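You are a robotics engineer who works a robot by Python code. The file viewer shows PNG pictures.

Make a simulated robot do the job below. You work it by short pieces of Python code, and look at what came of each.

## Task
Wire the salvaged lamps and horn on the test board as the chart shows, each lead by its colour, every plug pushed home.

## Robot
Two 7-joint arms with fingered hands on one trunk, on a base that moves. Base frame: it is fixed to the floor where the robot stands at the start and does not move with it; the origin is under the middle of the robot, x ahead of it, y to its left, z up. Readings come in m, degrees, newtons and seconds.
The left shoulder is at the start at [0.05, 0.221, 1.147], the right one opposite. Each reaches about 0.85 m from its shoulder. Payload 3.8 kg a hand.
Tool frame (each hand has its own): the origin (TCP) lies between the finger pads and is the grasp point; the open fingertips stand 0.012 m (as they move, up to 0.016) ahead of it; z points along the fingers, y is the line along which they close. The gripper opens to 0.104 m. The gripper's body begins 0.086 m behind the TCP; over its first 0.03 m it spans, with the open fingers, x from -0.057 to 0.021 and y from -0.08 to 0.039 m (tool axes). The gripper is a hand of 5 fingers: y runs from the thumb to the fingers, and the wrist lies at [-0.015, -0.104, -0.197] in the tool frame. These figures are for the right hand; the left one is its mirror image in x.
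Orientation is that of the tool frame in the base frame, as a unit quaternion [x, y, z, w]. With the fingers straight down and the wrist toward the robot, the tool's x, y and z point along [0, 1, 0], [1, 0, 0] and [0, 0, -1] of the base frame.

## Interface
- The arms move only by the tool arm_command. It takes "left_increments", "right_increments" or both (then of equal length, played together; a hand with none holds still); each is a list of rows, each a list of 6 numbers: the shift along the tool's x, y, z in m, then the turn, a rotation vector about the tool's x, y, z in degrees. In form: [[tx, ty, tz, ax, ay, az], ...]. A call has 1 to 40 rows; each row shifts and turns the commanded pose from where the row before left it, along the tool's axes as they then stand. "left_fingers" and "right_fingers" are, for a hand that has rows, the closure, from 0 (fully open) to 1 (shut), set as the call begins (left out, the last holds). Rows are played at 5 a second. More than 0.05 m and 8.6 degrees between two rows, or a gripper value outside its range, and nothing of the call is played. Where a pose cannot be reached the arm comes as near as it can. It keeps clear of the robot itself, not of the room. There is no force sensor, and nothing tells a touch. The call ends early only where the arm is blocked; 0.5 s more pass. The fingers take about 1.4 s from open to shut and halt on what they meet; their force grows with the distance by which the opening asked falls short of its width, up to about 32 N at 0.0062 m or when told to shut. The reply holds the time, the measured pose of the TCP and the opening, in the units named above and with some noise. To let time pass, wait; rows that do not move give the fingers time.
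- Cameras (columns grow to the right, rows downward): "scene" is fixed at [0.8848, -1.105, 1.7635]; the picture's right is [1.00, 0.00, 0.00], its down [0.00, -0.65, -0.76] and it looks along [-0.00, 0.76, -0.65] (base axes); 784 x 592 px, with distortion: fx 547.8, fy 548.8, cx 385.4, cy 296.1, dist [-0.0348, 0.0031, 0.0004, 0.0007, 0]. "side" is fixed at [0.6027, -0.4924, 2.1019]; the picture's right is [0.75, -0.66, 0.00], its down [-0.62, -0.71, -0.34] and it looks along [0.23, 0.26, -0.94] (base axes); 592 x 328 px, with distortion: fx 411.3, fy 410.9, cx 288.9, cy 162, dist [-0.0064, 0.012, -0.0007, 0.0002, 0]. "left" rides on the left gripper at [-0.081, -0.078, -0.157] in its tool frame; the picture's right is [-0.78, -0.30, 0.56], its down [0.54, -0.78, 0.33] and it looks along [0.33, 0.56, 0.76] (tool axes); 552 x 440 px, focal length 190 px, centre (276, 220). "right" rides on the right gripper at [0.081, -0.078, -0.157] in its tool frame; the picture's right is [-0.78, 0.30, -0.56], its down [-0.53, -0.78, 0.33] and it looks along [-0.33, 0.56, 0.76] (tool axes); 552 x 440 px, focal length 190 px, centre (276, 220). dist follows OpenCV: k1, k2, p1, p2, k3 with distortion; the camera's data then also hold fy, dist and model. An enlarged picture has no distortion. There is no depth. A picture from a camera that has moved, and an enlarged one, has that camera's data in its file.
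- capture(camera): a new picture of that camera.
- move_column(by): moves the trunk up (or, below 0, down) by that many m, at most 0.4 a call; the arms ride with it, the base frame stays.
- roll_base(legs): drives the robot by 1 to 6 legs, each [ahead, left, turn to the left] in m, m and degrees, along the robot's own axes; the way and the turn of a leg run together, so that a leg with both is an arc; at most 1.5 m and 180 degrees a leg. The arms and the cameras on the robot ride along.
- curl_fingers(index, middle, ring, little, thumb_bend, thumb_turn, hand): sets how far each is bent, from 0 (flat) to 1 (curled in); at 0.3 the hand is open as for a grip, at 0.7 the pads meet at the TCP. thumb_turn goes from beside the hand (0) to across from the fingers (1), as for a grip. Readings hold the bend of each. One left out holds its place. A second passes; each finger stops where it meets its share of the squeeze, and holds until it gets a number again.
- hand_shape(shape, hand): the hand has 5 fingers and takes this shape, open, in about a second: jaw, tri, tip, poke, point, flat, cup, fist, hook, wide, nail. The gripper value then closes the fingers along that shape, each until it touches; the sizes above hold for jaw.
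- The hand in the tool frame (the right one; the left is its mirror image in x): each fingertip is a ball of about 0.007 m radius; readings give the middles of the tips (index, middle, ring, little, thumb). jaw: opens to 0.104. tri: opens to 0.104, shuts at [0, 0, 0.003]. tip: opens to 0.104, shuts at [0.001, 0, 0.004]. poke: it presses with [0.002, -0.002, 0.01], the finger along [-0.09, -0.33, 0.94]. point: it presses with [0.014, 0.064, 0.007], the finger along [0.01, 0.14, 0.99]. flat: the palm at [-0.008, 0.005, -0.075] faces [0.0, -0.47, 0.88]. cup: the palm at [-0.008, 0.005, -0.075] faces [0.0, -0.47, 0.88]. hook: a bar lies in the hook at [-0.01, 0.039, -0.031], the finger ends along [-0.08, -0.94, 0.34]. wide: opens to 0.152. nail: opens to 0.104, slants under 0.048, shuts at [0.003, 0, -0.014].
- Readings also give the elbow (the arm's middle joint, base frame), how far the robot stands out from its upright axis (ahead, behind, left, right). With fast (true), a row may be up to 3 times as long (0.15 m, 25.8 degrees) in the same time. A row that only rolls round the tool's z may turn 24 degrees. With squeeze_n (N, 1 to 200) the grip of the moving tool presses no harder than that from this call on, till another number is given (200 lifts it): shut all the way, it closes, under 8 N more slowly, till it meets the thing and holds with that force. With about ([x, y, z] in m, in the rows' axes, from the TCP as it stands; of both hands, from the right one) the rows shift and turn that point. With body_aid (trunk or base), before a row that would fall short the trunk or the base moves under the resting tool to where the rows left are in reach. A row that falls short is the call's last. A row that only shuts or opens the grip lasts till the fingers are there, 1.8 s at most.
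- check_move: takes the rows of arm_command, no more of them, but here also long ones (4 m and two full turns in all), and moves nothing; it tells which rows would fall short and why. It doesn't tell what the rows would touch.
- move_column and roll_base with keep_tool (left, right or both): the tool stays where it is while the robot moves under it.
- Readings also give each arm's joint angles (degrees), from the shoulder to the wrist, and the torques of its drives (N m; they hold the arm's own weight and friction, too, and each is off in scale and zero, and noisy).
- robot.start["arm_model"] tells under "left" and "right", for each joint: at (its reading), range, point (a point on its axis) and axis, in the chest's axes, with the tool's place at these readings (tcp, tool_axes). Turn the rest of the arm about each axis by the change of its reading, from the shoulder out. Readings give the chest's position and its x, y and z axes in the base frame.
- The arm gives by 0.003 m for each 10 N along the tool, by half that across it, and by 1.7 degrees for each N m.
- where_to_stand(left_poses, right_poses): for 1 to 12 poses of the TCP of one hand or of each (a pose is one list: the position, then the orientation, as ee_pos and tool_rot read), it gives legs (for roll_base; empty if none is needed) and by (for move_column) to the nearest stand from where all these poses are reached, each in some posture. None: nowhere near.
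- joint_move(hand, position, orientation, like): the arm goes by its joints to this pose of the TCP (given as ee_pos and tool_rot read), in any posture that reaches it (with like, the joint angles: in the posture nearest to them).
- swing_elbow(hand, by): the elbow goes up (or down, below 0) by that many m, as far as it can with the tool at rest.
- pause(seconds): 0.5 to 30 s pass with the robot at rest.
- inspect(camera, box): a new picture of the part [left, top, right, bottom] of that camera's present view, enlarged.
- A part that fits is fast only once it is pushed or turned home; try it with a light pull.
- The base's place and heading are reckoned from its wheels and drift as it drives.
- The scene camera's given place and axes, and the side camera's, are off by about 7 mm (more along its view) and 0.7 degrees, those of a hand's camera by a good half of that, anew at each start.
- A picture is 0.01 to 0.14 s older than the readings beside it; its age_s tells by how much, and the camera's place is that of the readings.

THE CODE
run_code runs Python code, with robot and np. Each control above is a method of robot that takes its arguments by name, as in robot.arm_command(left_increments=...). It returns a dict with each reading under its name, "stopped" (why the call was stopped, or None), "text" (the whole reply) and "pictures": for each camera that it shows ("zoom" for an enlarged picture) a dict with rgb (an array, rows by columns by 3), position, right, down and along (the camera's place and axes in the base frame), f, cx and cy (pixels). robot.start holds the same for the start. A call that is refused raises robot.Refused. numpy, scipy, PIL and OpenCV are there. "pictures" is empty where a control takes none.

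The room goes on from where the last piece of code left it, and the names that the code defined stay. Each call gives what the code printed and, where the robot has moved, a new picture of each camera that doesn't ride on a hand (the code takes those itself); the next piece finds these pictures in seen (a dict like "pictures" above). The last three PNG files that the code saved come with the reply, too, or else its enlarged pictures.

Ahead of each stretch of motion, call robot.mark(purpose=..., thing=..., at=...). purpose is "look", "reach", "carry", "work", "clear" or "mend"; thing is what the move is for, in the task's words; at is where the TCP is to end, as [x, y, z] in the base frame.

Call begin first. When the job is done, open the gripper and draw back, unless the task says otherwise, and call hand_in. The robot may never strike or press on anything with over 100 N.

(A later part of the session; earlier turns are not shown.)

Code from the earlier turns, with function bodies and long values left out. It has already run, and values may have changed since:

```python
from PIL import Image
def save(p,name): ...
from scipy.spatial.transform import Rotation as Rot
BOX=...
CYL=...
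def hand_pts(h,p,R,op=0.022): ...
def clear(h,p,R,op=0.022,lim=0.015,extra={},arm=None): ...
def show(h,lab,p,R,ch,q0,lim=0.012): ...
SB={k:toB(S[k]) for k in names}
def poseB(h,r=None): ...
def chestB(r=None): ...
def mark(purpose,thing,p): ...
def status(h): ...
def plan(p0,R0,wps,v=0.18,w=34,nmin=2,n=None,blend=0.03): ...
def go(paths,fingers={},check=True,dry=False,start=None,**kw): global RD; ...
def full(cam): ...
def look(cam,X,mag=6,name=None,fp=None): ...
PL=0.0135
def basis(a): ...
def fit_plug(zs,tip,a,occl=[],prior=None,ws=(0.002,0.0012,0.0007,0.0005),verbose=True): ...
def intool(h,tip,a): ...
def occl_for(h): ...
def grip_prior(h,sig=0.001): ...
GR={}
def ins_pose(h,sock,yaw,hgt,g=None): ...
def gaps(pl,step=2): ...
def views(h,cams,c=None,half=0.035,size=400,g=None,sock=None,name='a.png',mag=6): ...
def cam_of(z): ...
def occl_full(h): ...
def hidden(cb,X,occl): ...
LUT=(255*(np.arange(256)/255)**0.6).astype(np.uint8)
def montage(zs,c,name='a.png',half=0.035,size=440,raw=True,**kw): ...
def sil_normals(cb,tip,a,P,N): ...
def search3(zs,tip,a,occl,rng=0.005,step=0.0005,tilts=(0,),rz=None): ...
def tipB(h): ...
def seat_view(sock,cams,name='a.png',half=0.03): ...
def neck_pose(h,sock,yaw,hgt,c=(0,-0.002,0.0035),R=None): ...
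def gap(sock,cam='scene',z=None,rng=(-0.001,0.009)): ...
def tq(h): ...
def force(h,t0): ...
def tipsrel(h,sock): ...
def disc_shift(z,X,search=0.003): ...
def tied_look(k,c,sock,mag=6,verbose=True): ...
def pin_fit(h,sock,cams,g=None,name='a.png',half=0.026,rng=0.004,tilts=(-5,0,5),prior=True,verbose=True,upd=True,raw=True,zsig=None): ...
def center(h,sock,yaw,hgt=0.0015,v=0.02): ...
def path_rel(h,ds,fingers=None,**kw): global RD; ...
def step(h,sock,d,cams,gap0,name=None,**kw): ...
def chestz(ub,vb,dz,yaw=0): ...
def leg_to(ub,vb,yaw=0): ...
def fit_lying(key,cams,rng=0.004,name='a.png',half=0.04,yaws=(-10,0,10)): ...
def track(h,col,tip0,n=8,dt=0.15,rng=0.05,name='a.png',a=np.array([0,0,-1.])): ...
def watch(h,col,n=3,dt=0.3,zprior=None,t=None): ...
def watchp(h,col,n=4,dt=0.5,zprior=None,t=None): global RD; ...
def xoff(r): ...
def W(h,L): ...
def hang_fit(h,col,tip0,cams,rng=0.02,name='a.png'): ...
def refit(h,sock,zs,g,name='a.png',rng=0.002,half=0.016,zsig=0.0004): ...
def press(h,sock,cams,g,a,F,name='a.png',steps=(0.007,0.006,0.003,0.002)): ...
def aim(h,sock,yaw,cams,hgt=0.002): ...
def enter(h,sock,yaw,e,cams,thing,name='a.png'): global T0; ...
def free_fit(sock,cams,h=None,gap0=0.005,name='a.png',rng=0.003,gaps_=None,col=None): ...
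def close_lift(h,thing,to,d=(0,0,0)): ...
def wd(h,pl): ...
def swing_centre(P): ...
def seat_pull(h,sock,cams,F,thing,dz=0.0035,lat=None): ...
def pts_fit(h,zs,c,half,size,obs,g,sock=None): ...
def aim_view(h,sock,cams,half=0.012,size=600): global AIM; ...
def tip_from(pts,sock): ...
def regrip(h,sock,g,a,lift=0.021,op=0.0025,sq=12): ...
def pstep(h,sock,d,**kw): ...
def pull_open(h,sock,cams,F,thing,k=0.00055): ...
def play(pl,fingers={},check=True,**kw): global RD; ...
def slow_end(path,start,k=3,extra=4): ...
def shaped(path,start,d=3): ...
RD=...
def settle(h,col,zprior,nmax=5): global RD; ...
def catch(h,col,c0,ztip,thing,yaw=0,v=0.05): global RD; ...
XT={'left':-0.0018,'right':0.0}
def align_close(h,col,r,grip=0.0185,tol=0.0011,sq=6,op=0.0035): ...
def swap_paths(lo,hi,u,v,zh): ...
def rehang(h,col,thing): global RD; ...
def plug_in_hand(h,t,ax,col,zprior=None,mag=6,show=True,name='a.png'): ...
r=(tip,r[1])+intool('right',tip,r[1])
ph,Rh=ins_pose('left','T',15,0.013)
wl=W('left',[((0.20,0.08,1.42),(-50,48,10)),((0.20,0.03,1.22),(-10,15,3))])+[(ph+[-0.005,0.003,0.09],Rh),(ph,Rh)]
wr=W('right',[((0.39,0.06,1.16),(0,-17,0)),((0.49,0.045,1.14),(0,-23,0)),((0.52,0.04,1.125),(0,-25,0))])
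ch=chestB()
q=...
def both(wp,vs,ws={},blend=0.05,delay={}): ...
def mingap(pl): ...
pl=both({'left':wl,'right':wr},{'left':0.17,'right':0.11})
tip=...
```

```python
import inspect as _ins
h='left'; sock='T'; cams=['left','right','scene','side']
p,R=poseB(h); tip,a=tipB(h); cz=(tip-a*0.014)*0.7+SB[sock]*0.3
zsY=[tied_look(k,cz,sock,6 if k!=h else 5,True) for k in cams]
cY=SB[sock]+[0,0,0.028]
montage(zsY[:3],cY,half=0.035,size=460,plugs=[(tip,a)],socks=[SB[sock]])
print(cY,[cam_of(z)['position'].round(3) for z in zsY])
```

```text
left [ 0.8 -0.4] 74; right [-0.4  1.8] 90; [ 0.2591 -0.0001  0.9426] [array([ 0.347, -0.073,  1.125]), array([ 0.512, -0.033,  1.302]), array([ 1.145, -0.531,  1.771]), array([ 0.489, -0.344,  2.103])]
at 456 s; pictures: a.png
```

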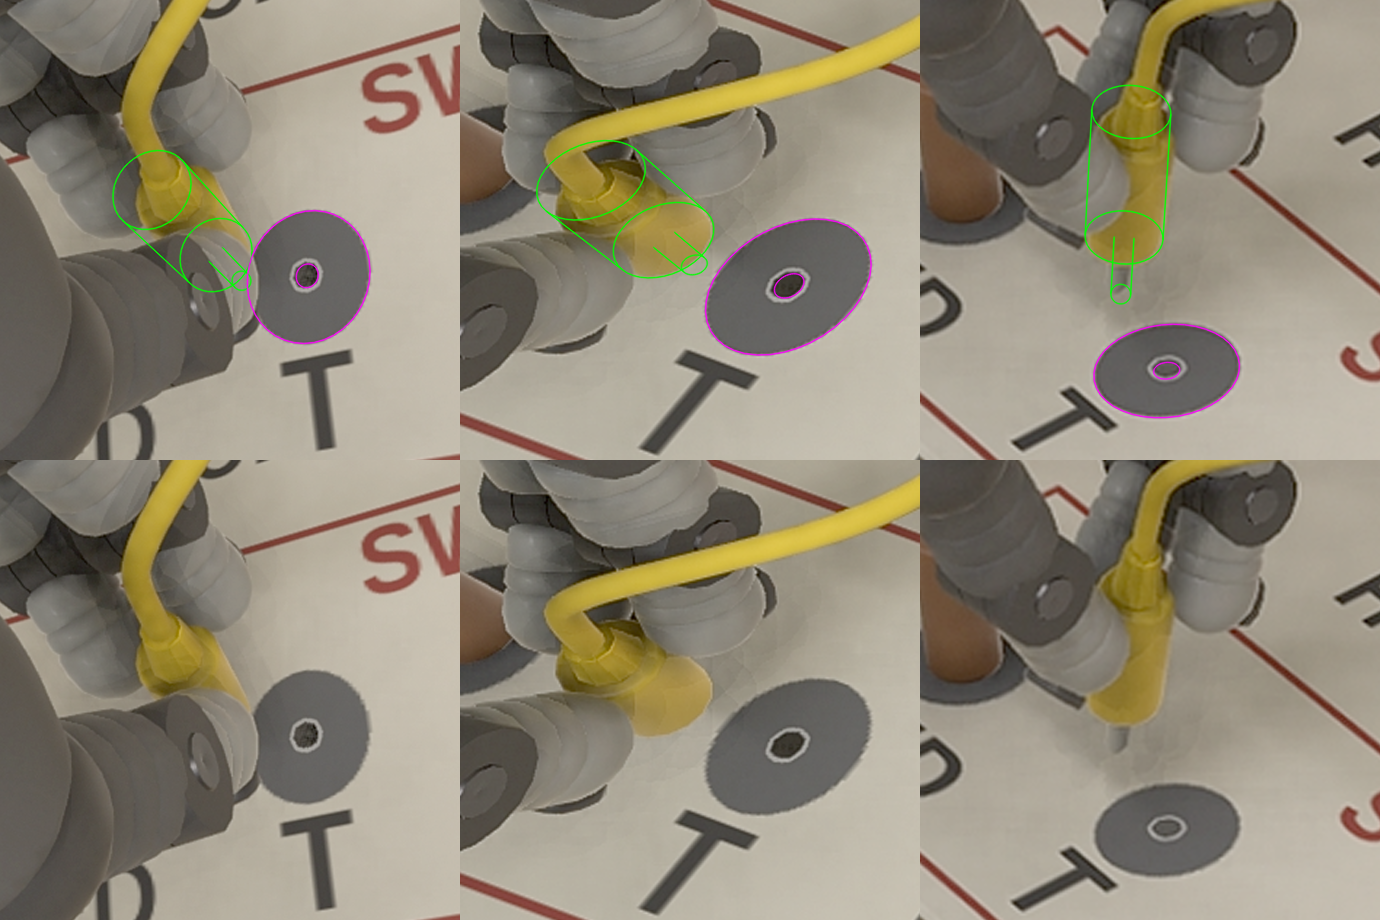

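```python
OC=[np.r_[o[:3],o[3]-0.001] for o in occl_full(h)]
t1,a1,sc=search3(zsY[:3],tip,a,OC,0.005,tilts=(-12,-8,-4,0,4,8,12))
t1,a1=fit_plug(zsY[:3],t1,a1,occl=OC,ws=(0.0007,0.0005,0.0005))
print(((t1-SB[sock])*1e3).round(1),np.degrees(-a1[:2]).round(1),sc); gg=intool(h,t1,a1)
montage(zsY[:3],cY,half=0.035,size=460,plugs=[(t1,a1)],socks=[SB[sock]],raw=False)
```

```text
fit n [16, 15, 15] inl 0.96
[-8.4 -2.  12. ] [16.3  0.2] 39.96715617259822
left tip [11.  -0.4 39.5] axis [0.347 0.014 0.938] tilt 20.3 at tips xy [-2.3 -0.9] grip from front 24.9 | board tip [ 0.2506 -0.0021  0.9266] axis [-0.284 -0.003 -0.959]
at 456 s; pictures: a.png
```

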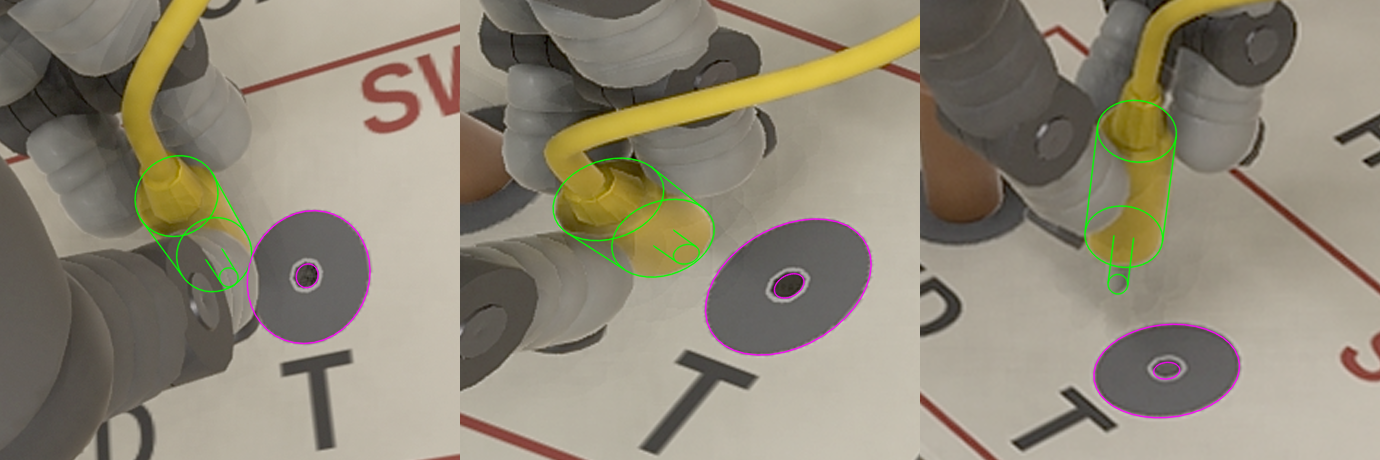

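```python
GR['left']=gg
print(BOX,CYL)
print({k:SB[k].round(3).tolist() for k in SB})
for yaw in(-10,0,15,25,35):
    p_,R_=ins_pose('left','T',yaw,-PL); print(yaw,p_.round(3),clear('left',p_,R_,0.012,lim=0.025))
z1=look('scene',[0.35,0.0,1.05],2); z2=look('side',[0.35,0.0,1.05],2)
Image.fromarray(LUT[z1['rgb']]).save('a.png'); Image.fromarray(LUT[z2['rgb']]).save('b.png')
```

```text
{'tray': ([-0.06, -0.163, 0.8], [0.641, 0.383, 0.8933]), 'table': ([-0.12, -0.197, 0.0], [1.12, 0.4, 0.885]), 'board': ([-0.034, -0.039, 0.8], [0.564, 0.2085, 0.9146]), 'bat': ([-0.024, 0.12, 0.8], [0.085, 0.188, 0.99]), 'wall': ([-0.06, 0.3745, 0.8], [0.641, 0.383, 0.956]), 'room': ([-2, 0.43, 0], [2, 1, 3]), 'rimF': ([-0.06, -0.1655, 0.8], [0.641, -0.1577, 0.9013]), 'rimL': ([-0.06, -0.163, 0.8], [-0.05, 0.38, 0.9015]), 'rimR': ([0.6325, -0.163, 0.8], [0.641, 0.38, 0.9015]), 'tail': ([0.298, 0.125, 0.8], [0.36, 0.175, 0.948]), 'fuse': ([0.09, -0.006, 0.8], [0.12, 0.007, 0.925]), 'chart': ([0.665, 0.19, 0.8], [1.09, 0.36, 1.15])} {'head': (0.162, 0.15, 0.051, 0.966), 'horn': (0.253, 0.15, 0.035, 0.949), 'indL': (0.399, 0.149, 0.024, 0.95), 'indR': (0.458, 0.149, 0.024, 0.95), 'flash': (0.523, 0.12, 0.015, 0.949), 'brownloop': (0.194, -0.11, 0.03, 1.11), 'greyloop': (0.49, 0.08, 0.045, 1.06)}
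{'BAT-': [-0.001, 0.065, 0.915], 'BAT+': [0.059, 0.065, 0.915], 'EARTH': [-0.001, -0.0, 0.915], 'FUSE1': [0.069, -0.0, 0.915], 'FUSE2': [0.139, -0.0, 0.915], 'HEAD': [0.164, 0.08, 0.915], 'FEED': [0.204, -0.0, 0.915], 'T': [0.259, -0.0, 0.915], 'HORN': [0.254, 0.08, 0.915], 'HO': [0.309, -0.0, 0.915], 'HL': [0.359, -0.0, 0.915], 'F': [0.409, -0.0, 0.915], 'TAIL': [0.329, 0.08, 0.915], 'LEFT': [0.399, 0.08, 0.915], 'RIGHT': [0.459, 0.08, 0.915], 'R': [0.524, 0.06, 0.915], 'IN': [0.469, -0.0, 0.915], 'L': [0.524, -0.0, 0.915]}
-10 [0.256 0.001 0.942] [(-28, 'wrist', 'brownloop'), (17, 'idxtip', 'board'), (18, 'thtip', 'board'), (22, 'cam', 'brownloop')]
0 [0.256 0.001 0.942] [(-45, 'wrist', 'brownloop'), (17, 'idxtip', 'board'), (18, 'palm', 'brownloop'), (18, 'thtip', 'board')]
15 [ 0.256 -0.     0.942] [(-54, 'wrist', 'brownloop'), (0, 'palm', 'brownloop'), (17, 'idxtip', 'board'), (18, 'thtip', 'board')]
25 [ 0.256 -0.001  0.942] [(-46, 'wrist', 'brownloop'), (-12, 'palm', 'brownloop'), (17, 'idxtip', 'board'), (18, 'thtip', 'board')]
35 [ 0.256 -0.001  0.942] [(-28, 'wrist', 'brownloop'), (-15, 'palm', 'brownloop'), (17, 'idxtip', 'board'), (18, 'thtip', 'board')]
at 456 s; pictures: a.png, b.png
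```

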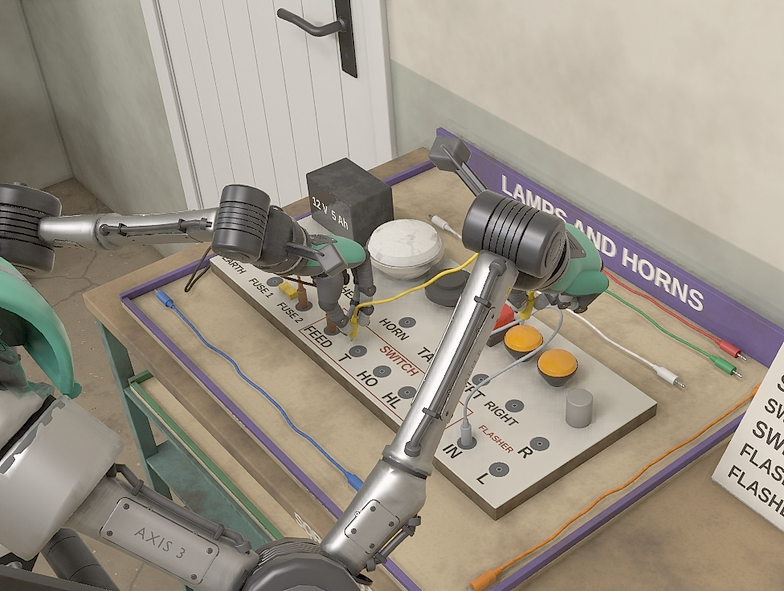

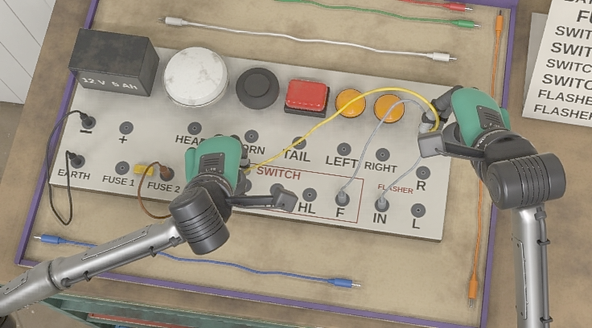

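```python
pr,Rr=poseB('right'); print(pr, Rot.from_matrix(Rr).as_euler('xyz',degrees=True).round(1))
tgtL=ins_pose('left','T',15,0.005)
wp={'left':[tgtL],'right':[(pr+[-0.048,-0.005,-0.004],Rr)]}
pl=both(wp,{'left':0.02,'right':0.04},ws={'left':14})
print(len(pl['left'])); m=mingap(pl)
if m>0.03:
    mark('carry','yellow lead plug to T',tgtL[0]); print(play(pl)); status('left'); status('right')
    tip,a,zs=pin_fit('left','T',['left','right','scene'],rng=0.003,tilts=(-6,-3,0,3,6))
```

```text
[0.5208 0.0405 1.1259] [ 179.8  -25.1 -180. ]
9
min gap 0.161 dist [0.31, 0.3, 0.29, 0.28, 0.27]
True
left p [0.2557 0.0008 0.96  ] q [34.5, 24.3, -51.0, 109.0, 13.1, -80.1, 78.0] elb [-0.055 -0.305  1.058] op 0.0035 tips [-0.0089, 0.0082, 0.0047] [-0.0001, -0.0135, 0.0024] stop None
right p [0.4732 0.0356 1.1213] q [34.5, 37.4, -9.6, 108.7, 53.9, -86.0, 34.1] elb [ 0.659 -0.321  1.099] op 0.0071 tips [0.0096, 0.0067, 0.0034] [-0.0003, -0.0112, 0.0019] stop None
left [ 0.  -1.3] 44; right [-1.6  1.8] 73; fit n [16, 26, 14] inl 0.98
left tip [11.5 -1.9 38.5] axis [0.342 0.007 0.94 ] tilt 20.0 at tips xy [-1.3 -2.2] grip from front 23.8 | board tip [ 0.259  -0.0011  0.9199] axis [ 0.01  -0.009 -1.   ]
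  pin - socket (mm) [-0.12 -0.96  5.29] lean (u,v) [-0.6  0.5]
at 458 s; pictures: scene, side, a.png
```

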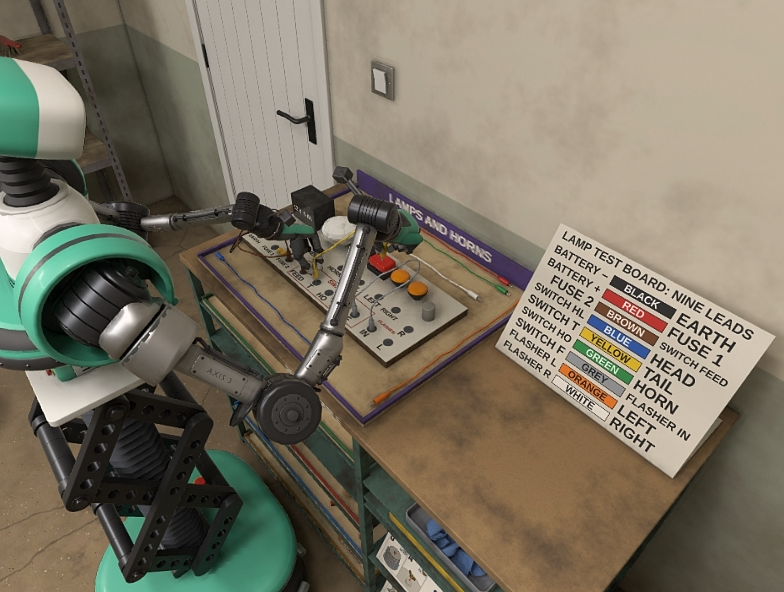

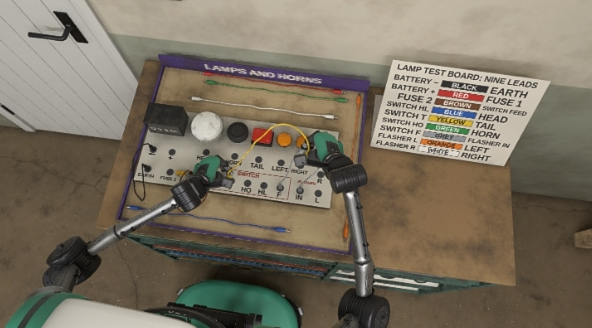

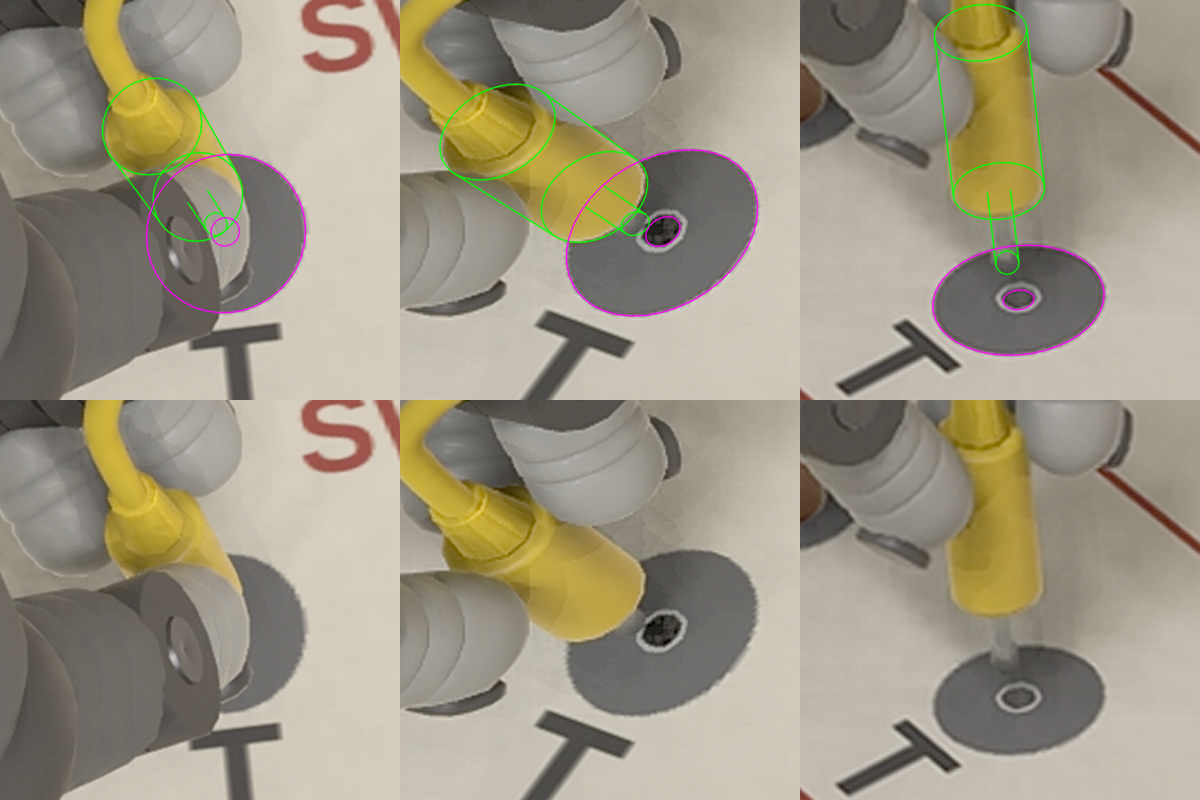

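```python
mark('carry','yellow lead plug to T',ins_pose('left','T',15,0.002)[0])
e=aim('left','T',15,['left','right','scene'])
```

```text
by readings [ 0.29 -0.54  2.15]
left [ 0.2 -0.9] 90; right [-1.4  1.7] 70; fit n [15, 21, 22] inl 0.96
  pin - socket (mm) [ 0.52 -0.17  2.38] lean (u,v) [0.  0.2] in tool [11.1 -1.6 38.4]
at 459 s; pictures: scene, side, a.png
```

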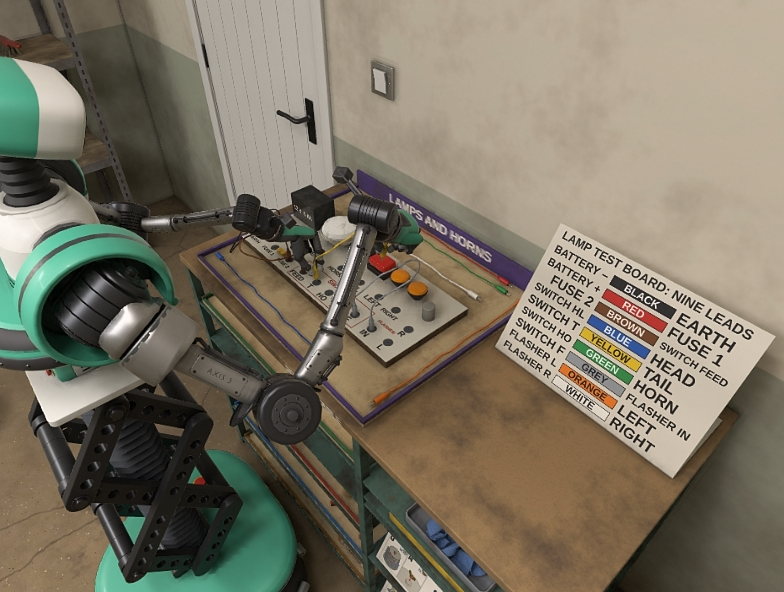

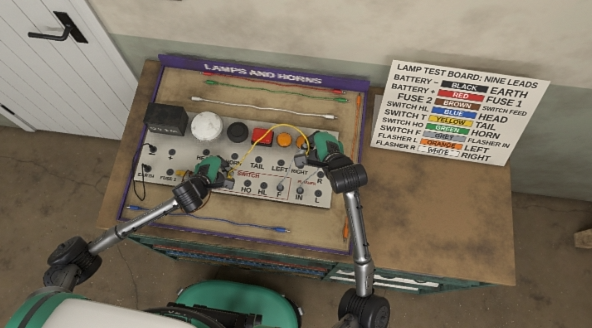

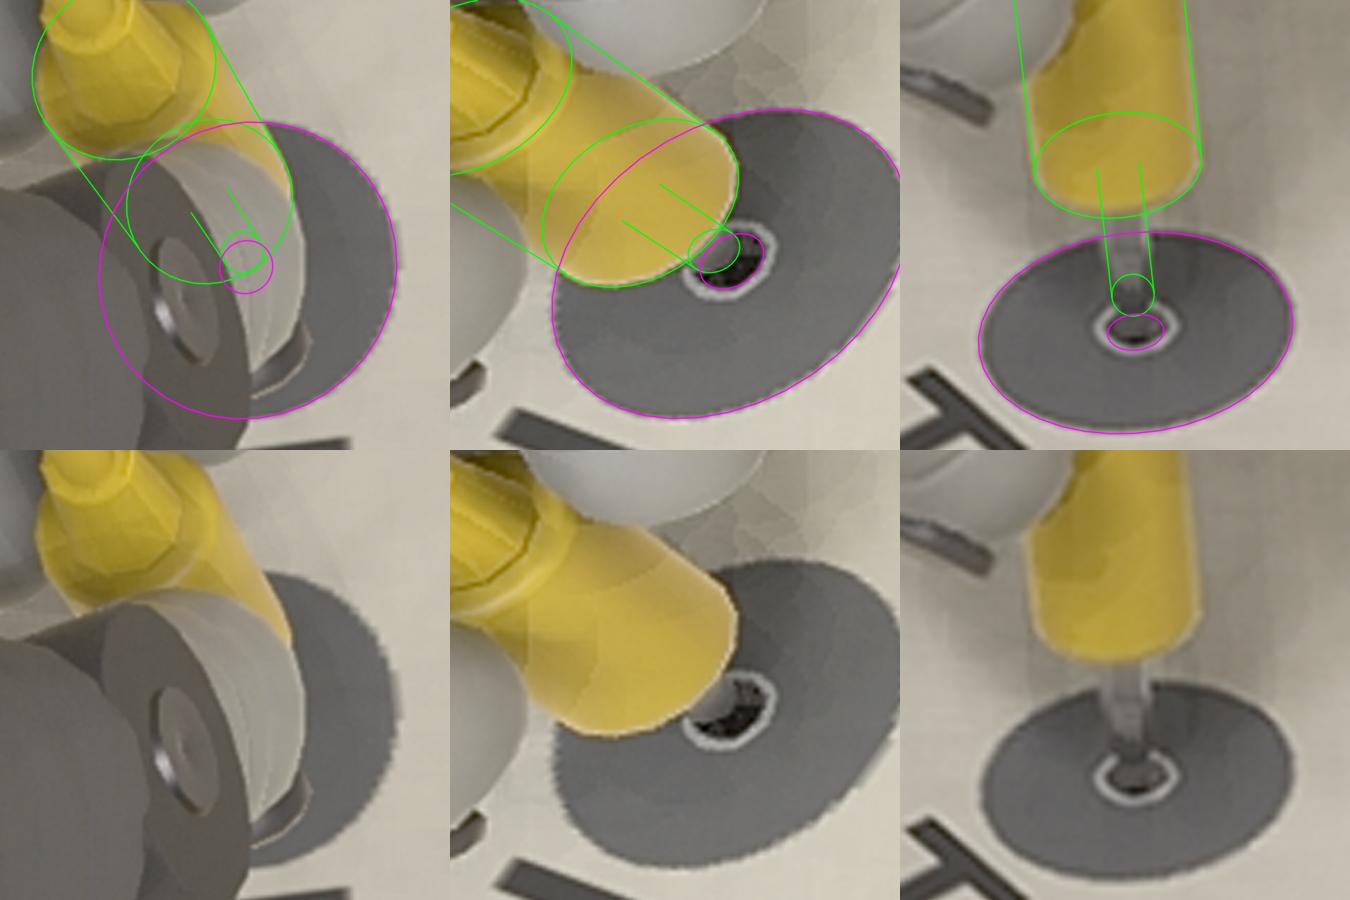

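```python
e=np.array([0.0003,-0.0003,0.0023]); cams=['left','right','scene']
g,a,F=enter('left','T',15,e,cams,'yellow lead plug into T')
```

```text
F [0.4 0.7 1.9] [[5.8, 12.6, 32.9], [-10.4, 7.1, 27.3], [2.6, -10.7, 32.2]]
left shift [-0.2 -1.6] 39; right shift [-1.2  1.8] 59; fit n [16, 15, 23] inl 0.98
T gap 10.4 mm (search 10.5) lean (u,v) deg [0.3 0. ]
at 460 s; pictures: scene, side, a.png
```

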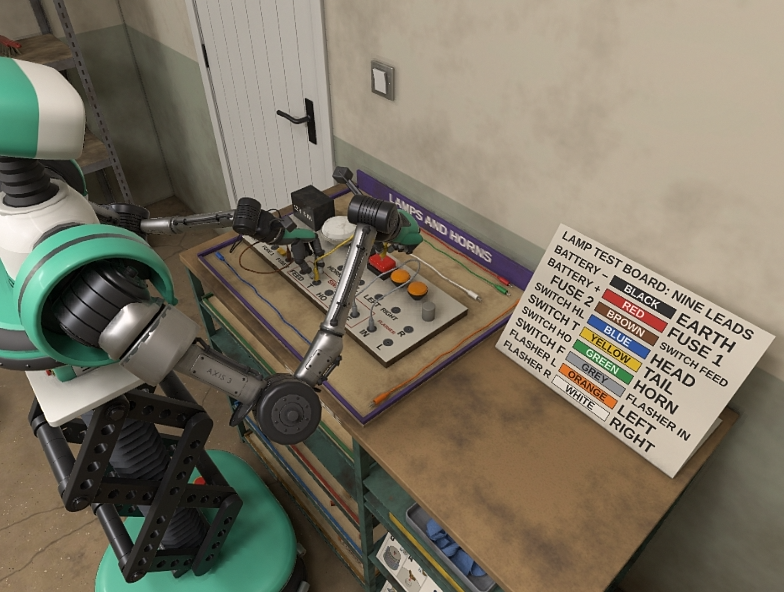

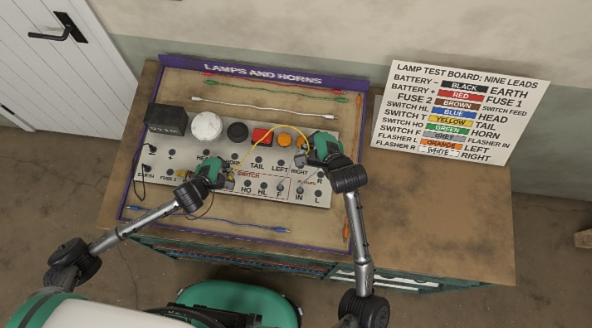

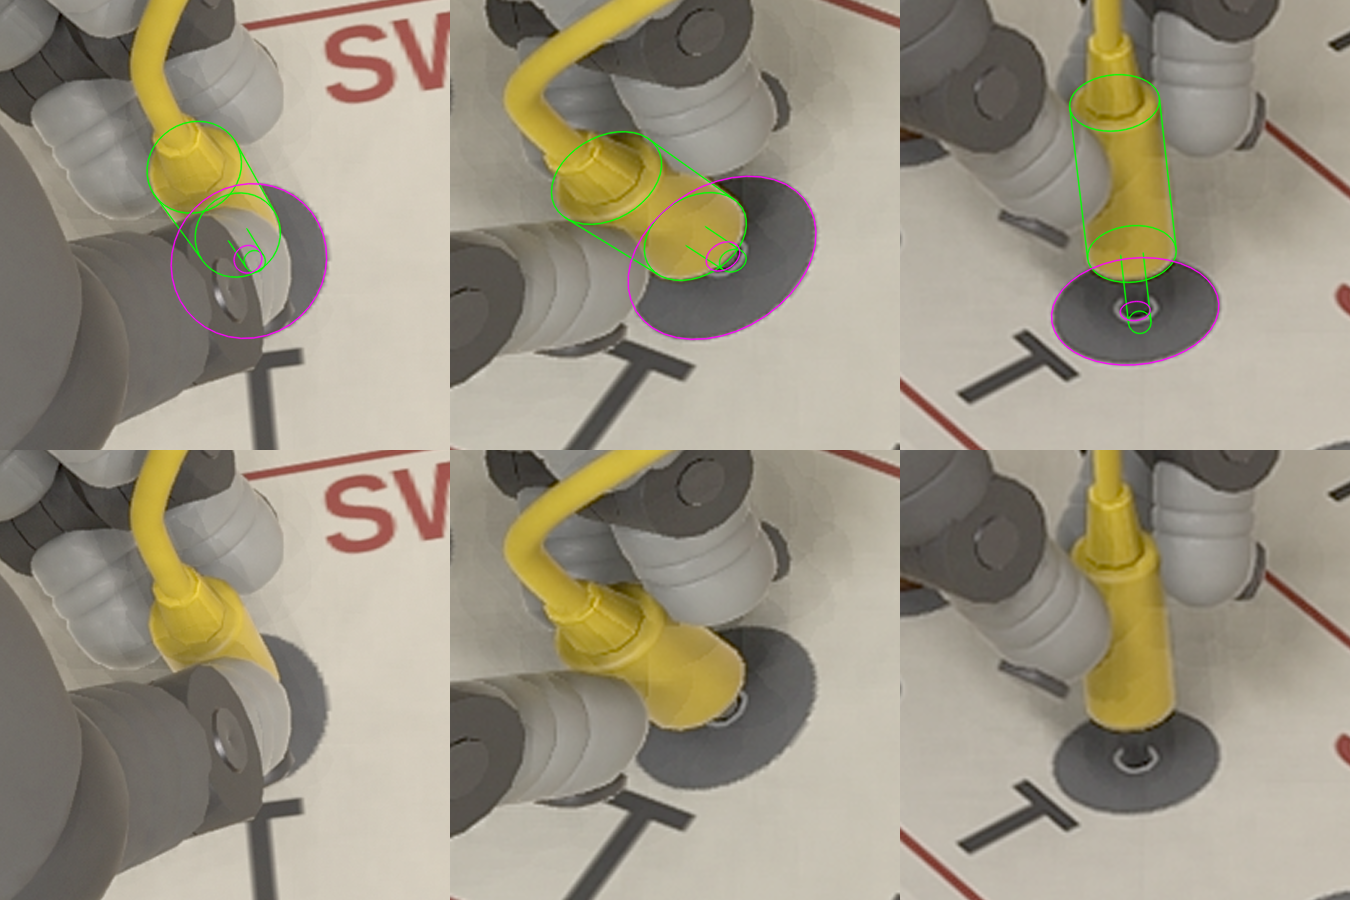

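```python
g,a,F=step('left','T',[0.0001,0.0002,-0.007],cams,0.006,name='a.png',fingers=1,squeeze_n=10)
print(RD['left_fingertips'])
```

```text
moved [-0.1 -0.7 -6.2] F [1.9 2.2 3.7] [[6.4, 9.5, 26.4], [-10.1, 5.0, 21.4], [0.7, -8.9, 25.8]]
left shift [-1.1  0.2] 43; right shift [-1.4  1.8] 53; fit n [10, 12, 17] inl 1.00
T gap 6.6 mm (search 7.0) lean (u,v) deg [-1.1  3.2]
[[-0.0089, 0.0057, 0.005], [0.0089, 0.0056, 0.0039], [0.025, -0.0056, -0.0622], [0.0357, -0.0073, -0.0679], [0.001, -0.0106, 0.0022]]
at 461 s; pictures: scene, side, a.png
```

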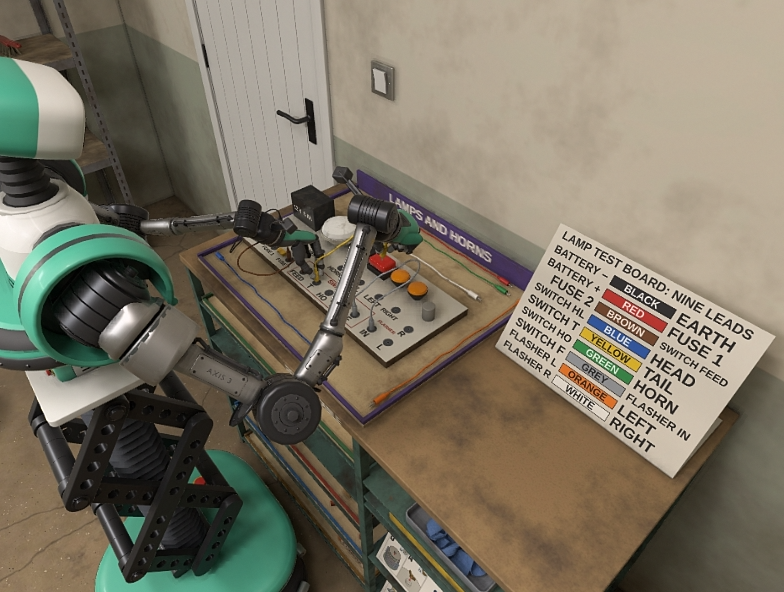

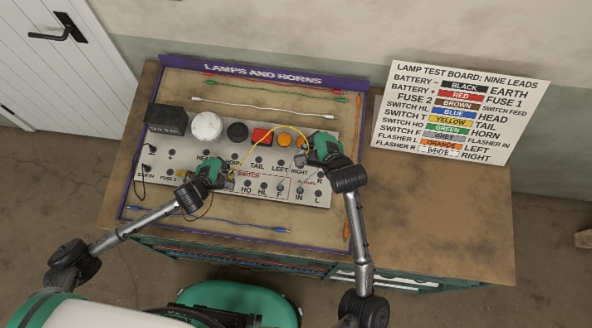

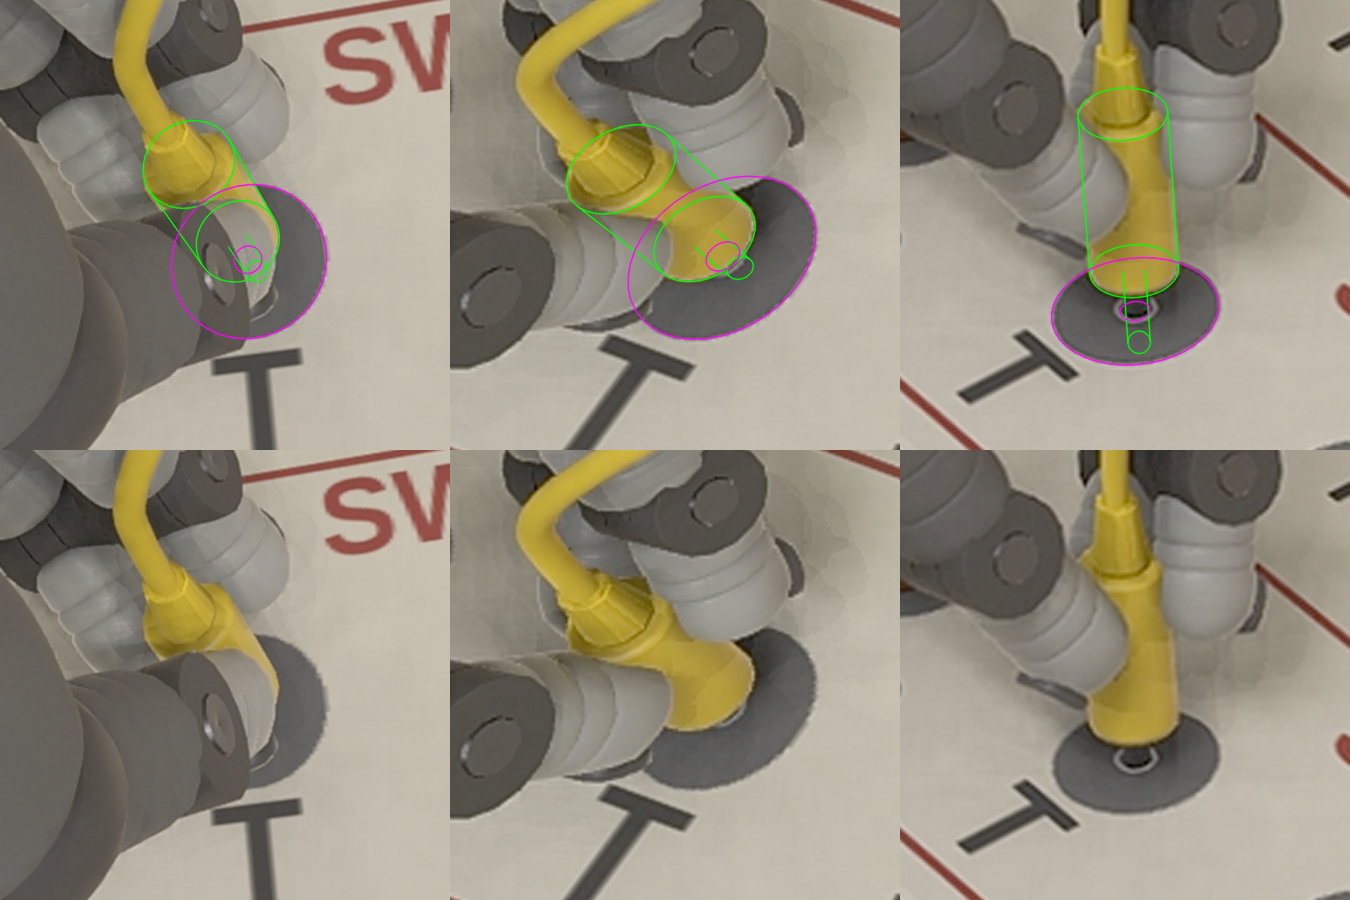

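```python
g,a,F=step('left','T',[0.0007,0.0002,-0.007],cams,0.003,name='a.png')
print(RD['left_fingertips'])
```

```text
moved [-0.8  1.3 -1.9] F [-2.  -2.7 15.8] [[5.5, 10.5, 25.4], [-10.8, 6.3, 19.5], [1.4, -7.8, 23.1]]
left shift [ 0.5 -1.8] 39; right shift [-0.5  1. ] 47; fit n [14, 11, 16] inl 0.98
T gap 4.4 mm (search 4.0) lean (u,v) deg [ 0.8 -0.6]
[[-0.0089, 0.0054, 0.0042], [0.0089, 0.0056, 0.0039], [0.0259, -0.0041, -0.0667], [0.0375, -0.0049, -0.0706], [0.0, -0.0112, 0.0033]]
at 462 s; pictures: scene, side, a.png
```

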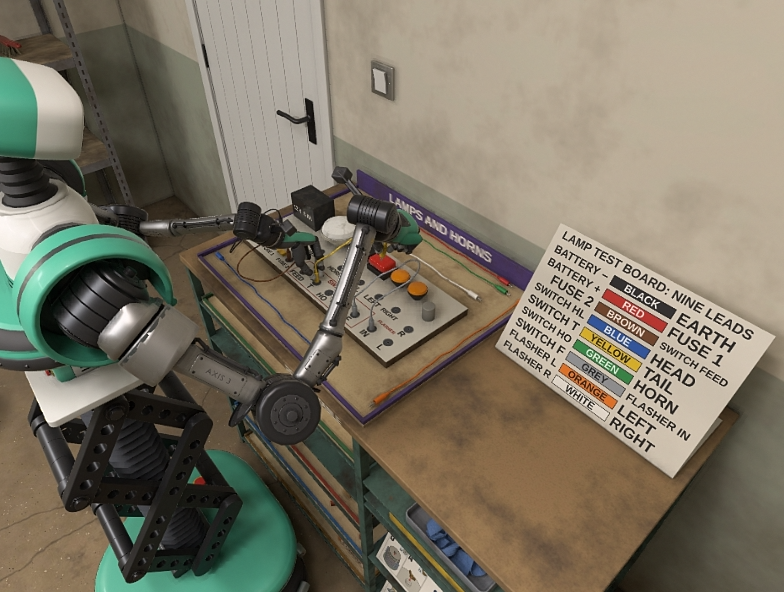

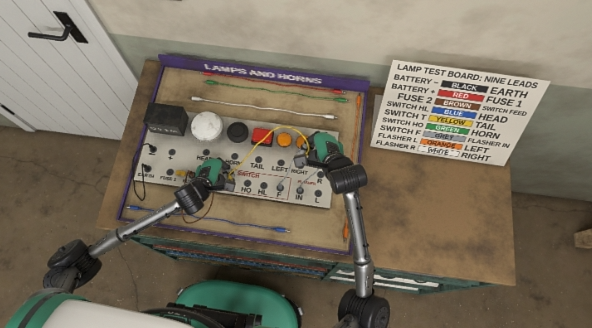

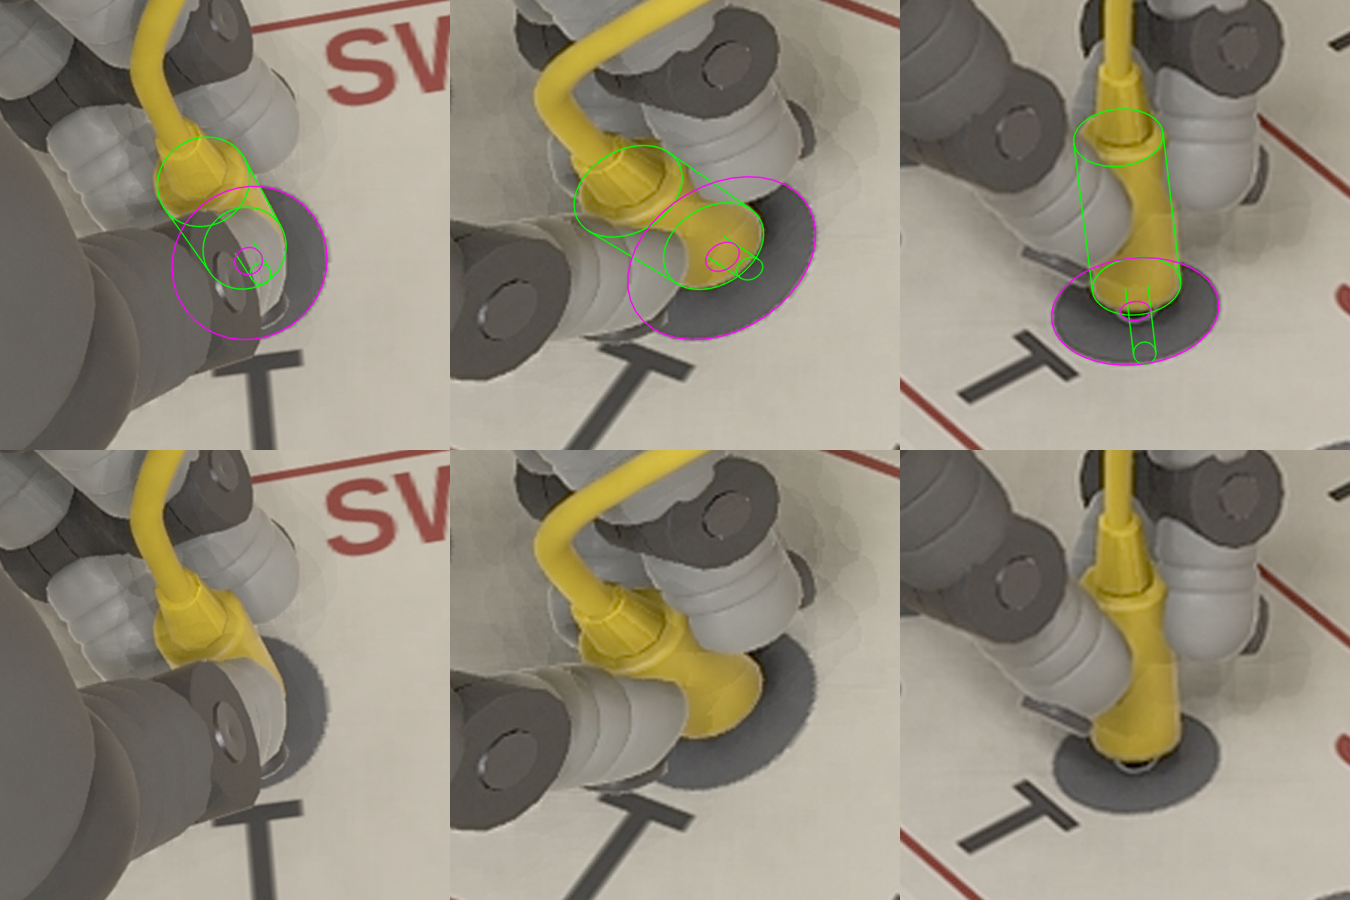

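```python
c=SB['FEED']*0.6+SB['T']*0.4+[0,0,0.03]
montage([look(k,c,6 if k in('scene','side') else 3) for k in ['scene','right','side']],c,half=0.06,size=460,raw=False)
print(RD['left_fingertips'])
```

```text
[[-0.0089, 0.0054, 0.0042], [0.0089, 0.0056, 0.0039], [0.0259, -0.0041, -0.0667], [0.0375, -0.0049, -0.0706], [0.0, -0.0112, 0.0033]]
at 462 s; pictures: a.png
```

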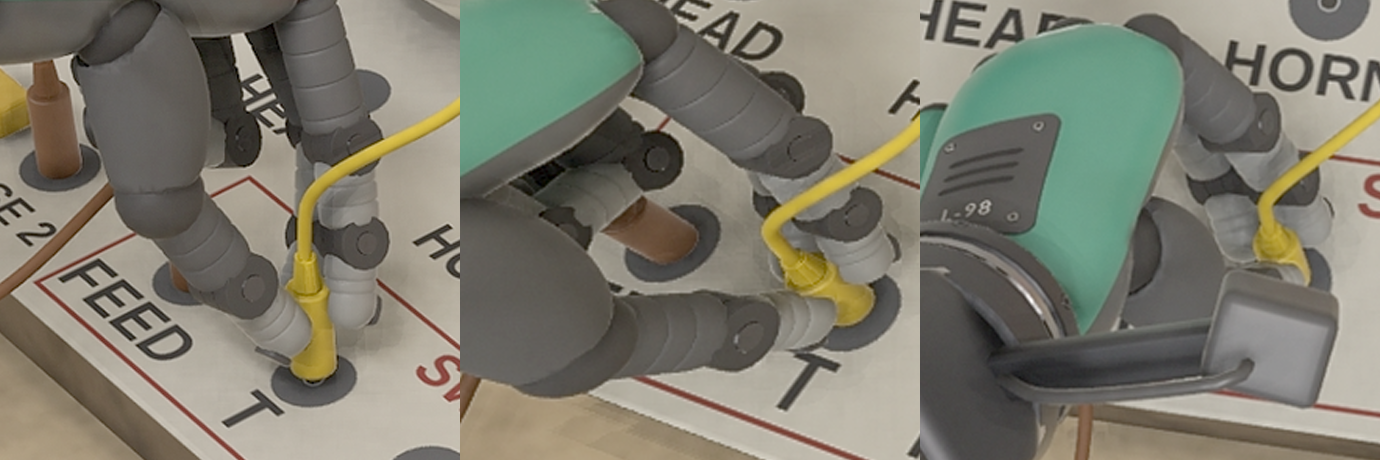

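```python
g,a,F=step('left','T',[-0.0009,-0.0013,-0.003],cams,0.002,name='a.png')
print(RD['left_fingertips'])
```

```text
moved [ 0.  -2.  -4.3] F [ 0.4 -1.7 14.5] [[5.5, 8.5, 21.1], [-10.7, 4.3, 15.2], [1.1, -8.5, 18.8]]
left shift [-0.6  0.2] 44; right shift [-0.5  1.1] 43; fit n [10, 6, 12] inl 0.97
T gap 1.4 mm (search 2.0) lean (u,v) deg [0.3 0.8]
[[-0.0089, 0.0054, 0.0042], [0.0089, 0.0056, 0.0039], [0.0259, -0.0041, -0.0667], [0.0375, -0.0049, -0.0706], [0.0, -0.0099, 0.0033]]
at 464 s; pictures: scene, side, a.png
```

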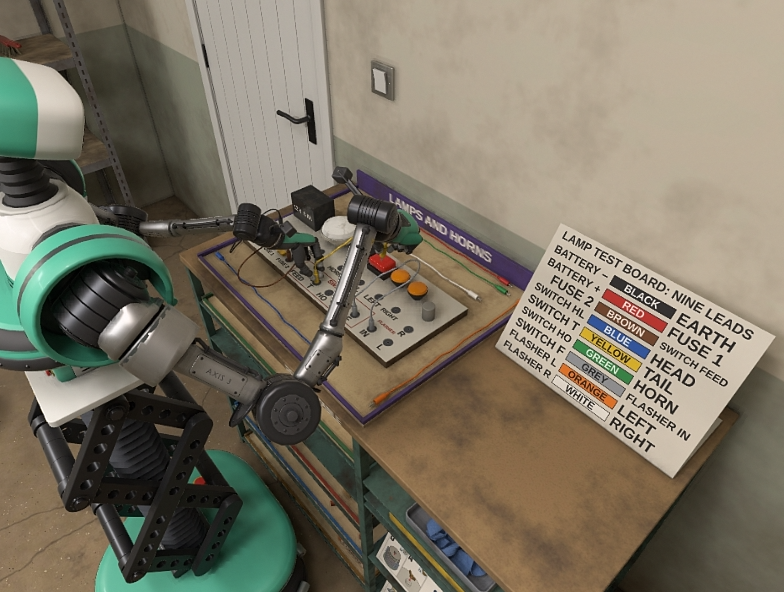

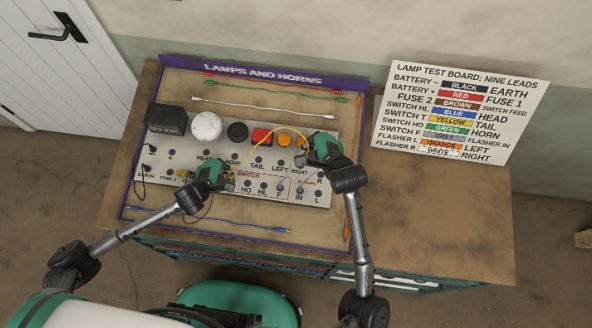

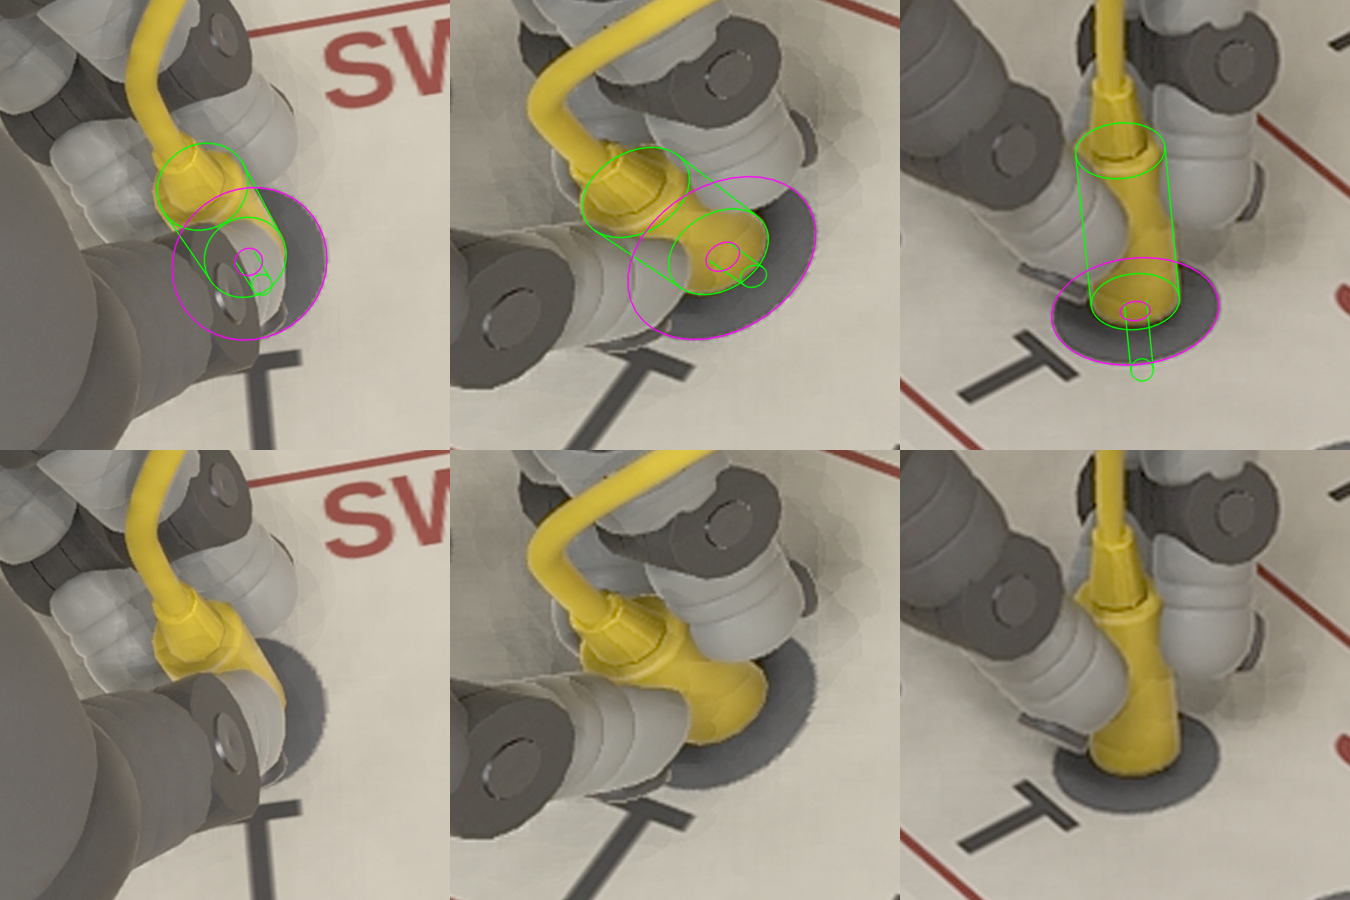

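```python
g,a,F=step('left','T',[0.0002,-0.0006,-0.0038],cams,0.0005,name='a.png')
print(RD['left_fingertips'])
```

```text
moved [ 0.2 -0.2 -0.3] F [ 0.1  0.7 16.7] [[5.7, 8.3, 20.7], [-10.6, 4.1, 14.9], [1.4, -8.7, 18.5]]
left shift [-0.6 -1.1] 36; right shift [-0.6  1.1] 40; fit n [10, 2, 7] inl 1.00
T gap -0.2 mm (search 0.5) lean (u,v) deg [-0.2 -1.5]
[[-0.0089, 0.0054, 0.0042], [0.0089, 0.0056, 0.0039], [0.0259, -0.0041, -0.0667], [0.0375, -0.0049, -0.0706], [0.0, -0.0099, 0.0033]]
at 464 s; pictures: scene, side, a.png
```

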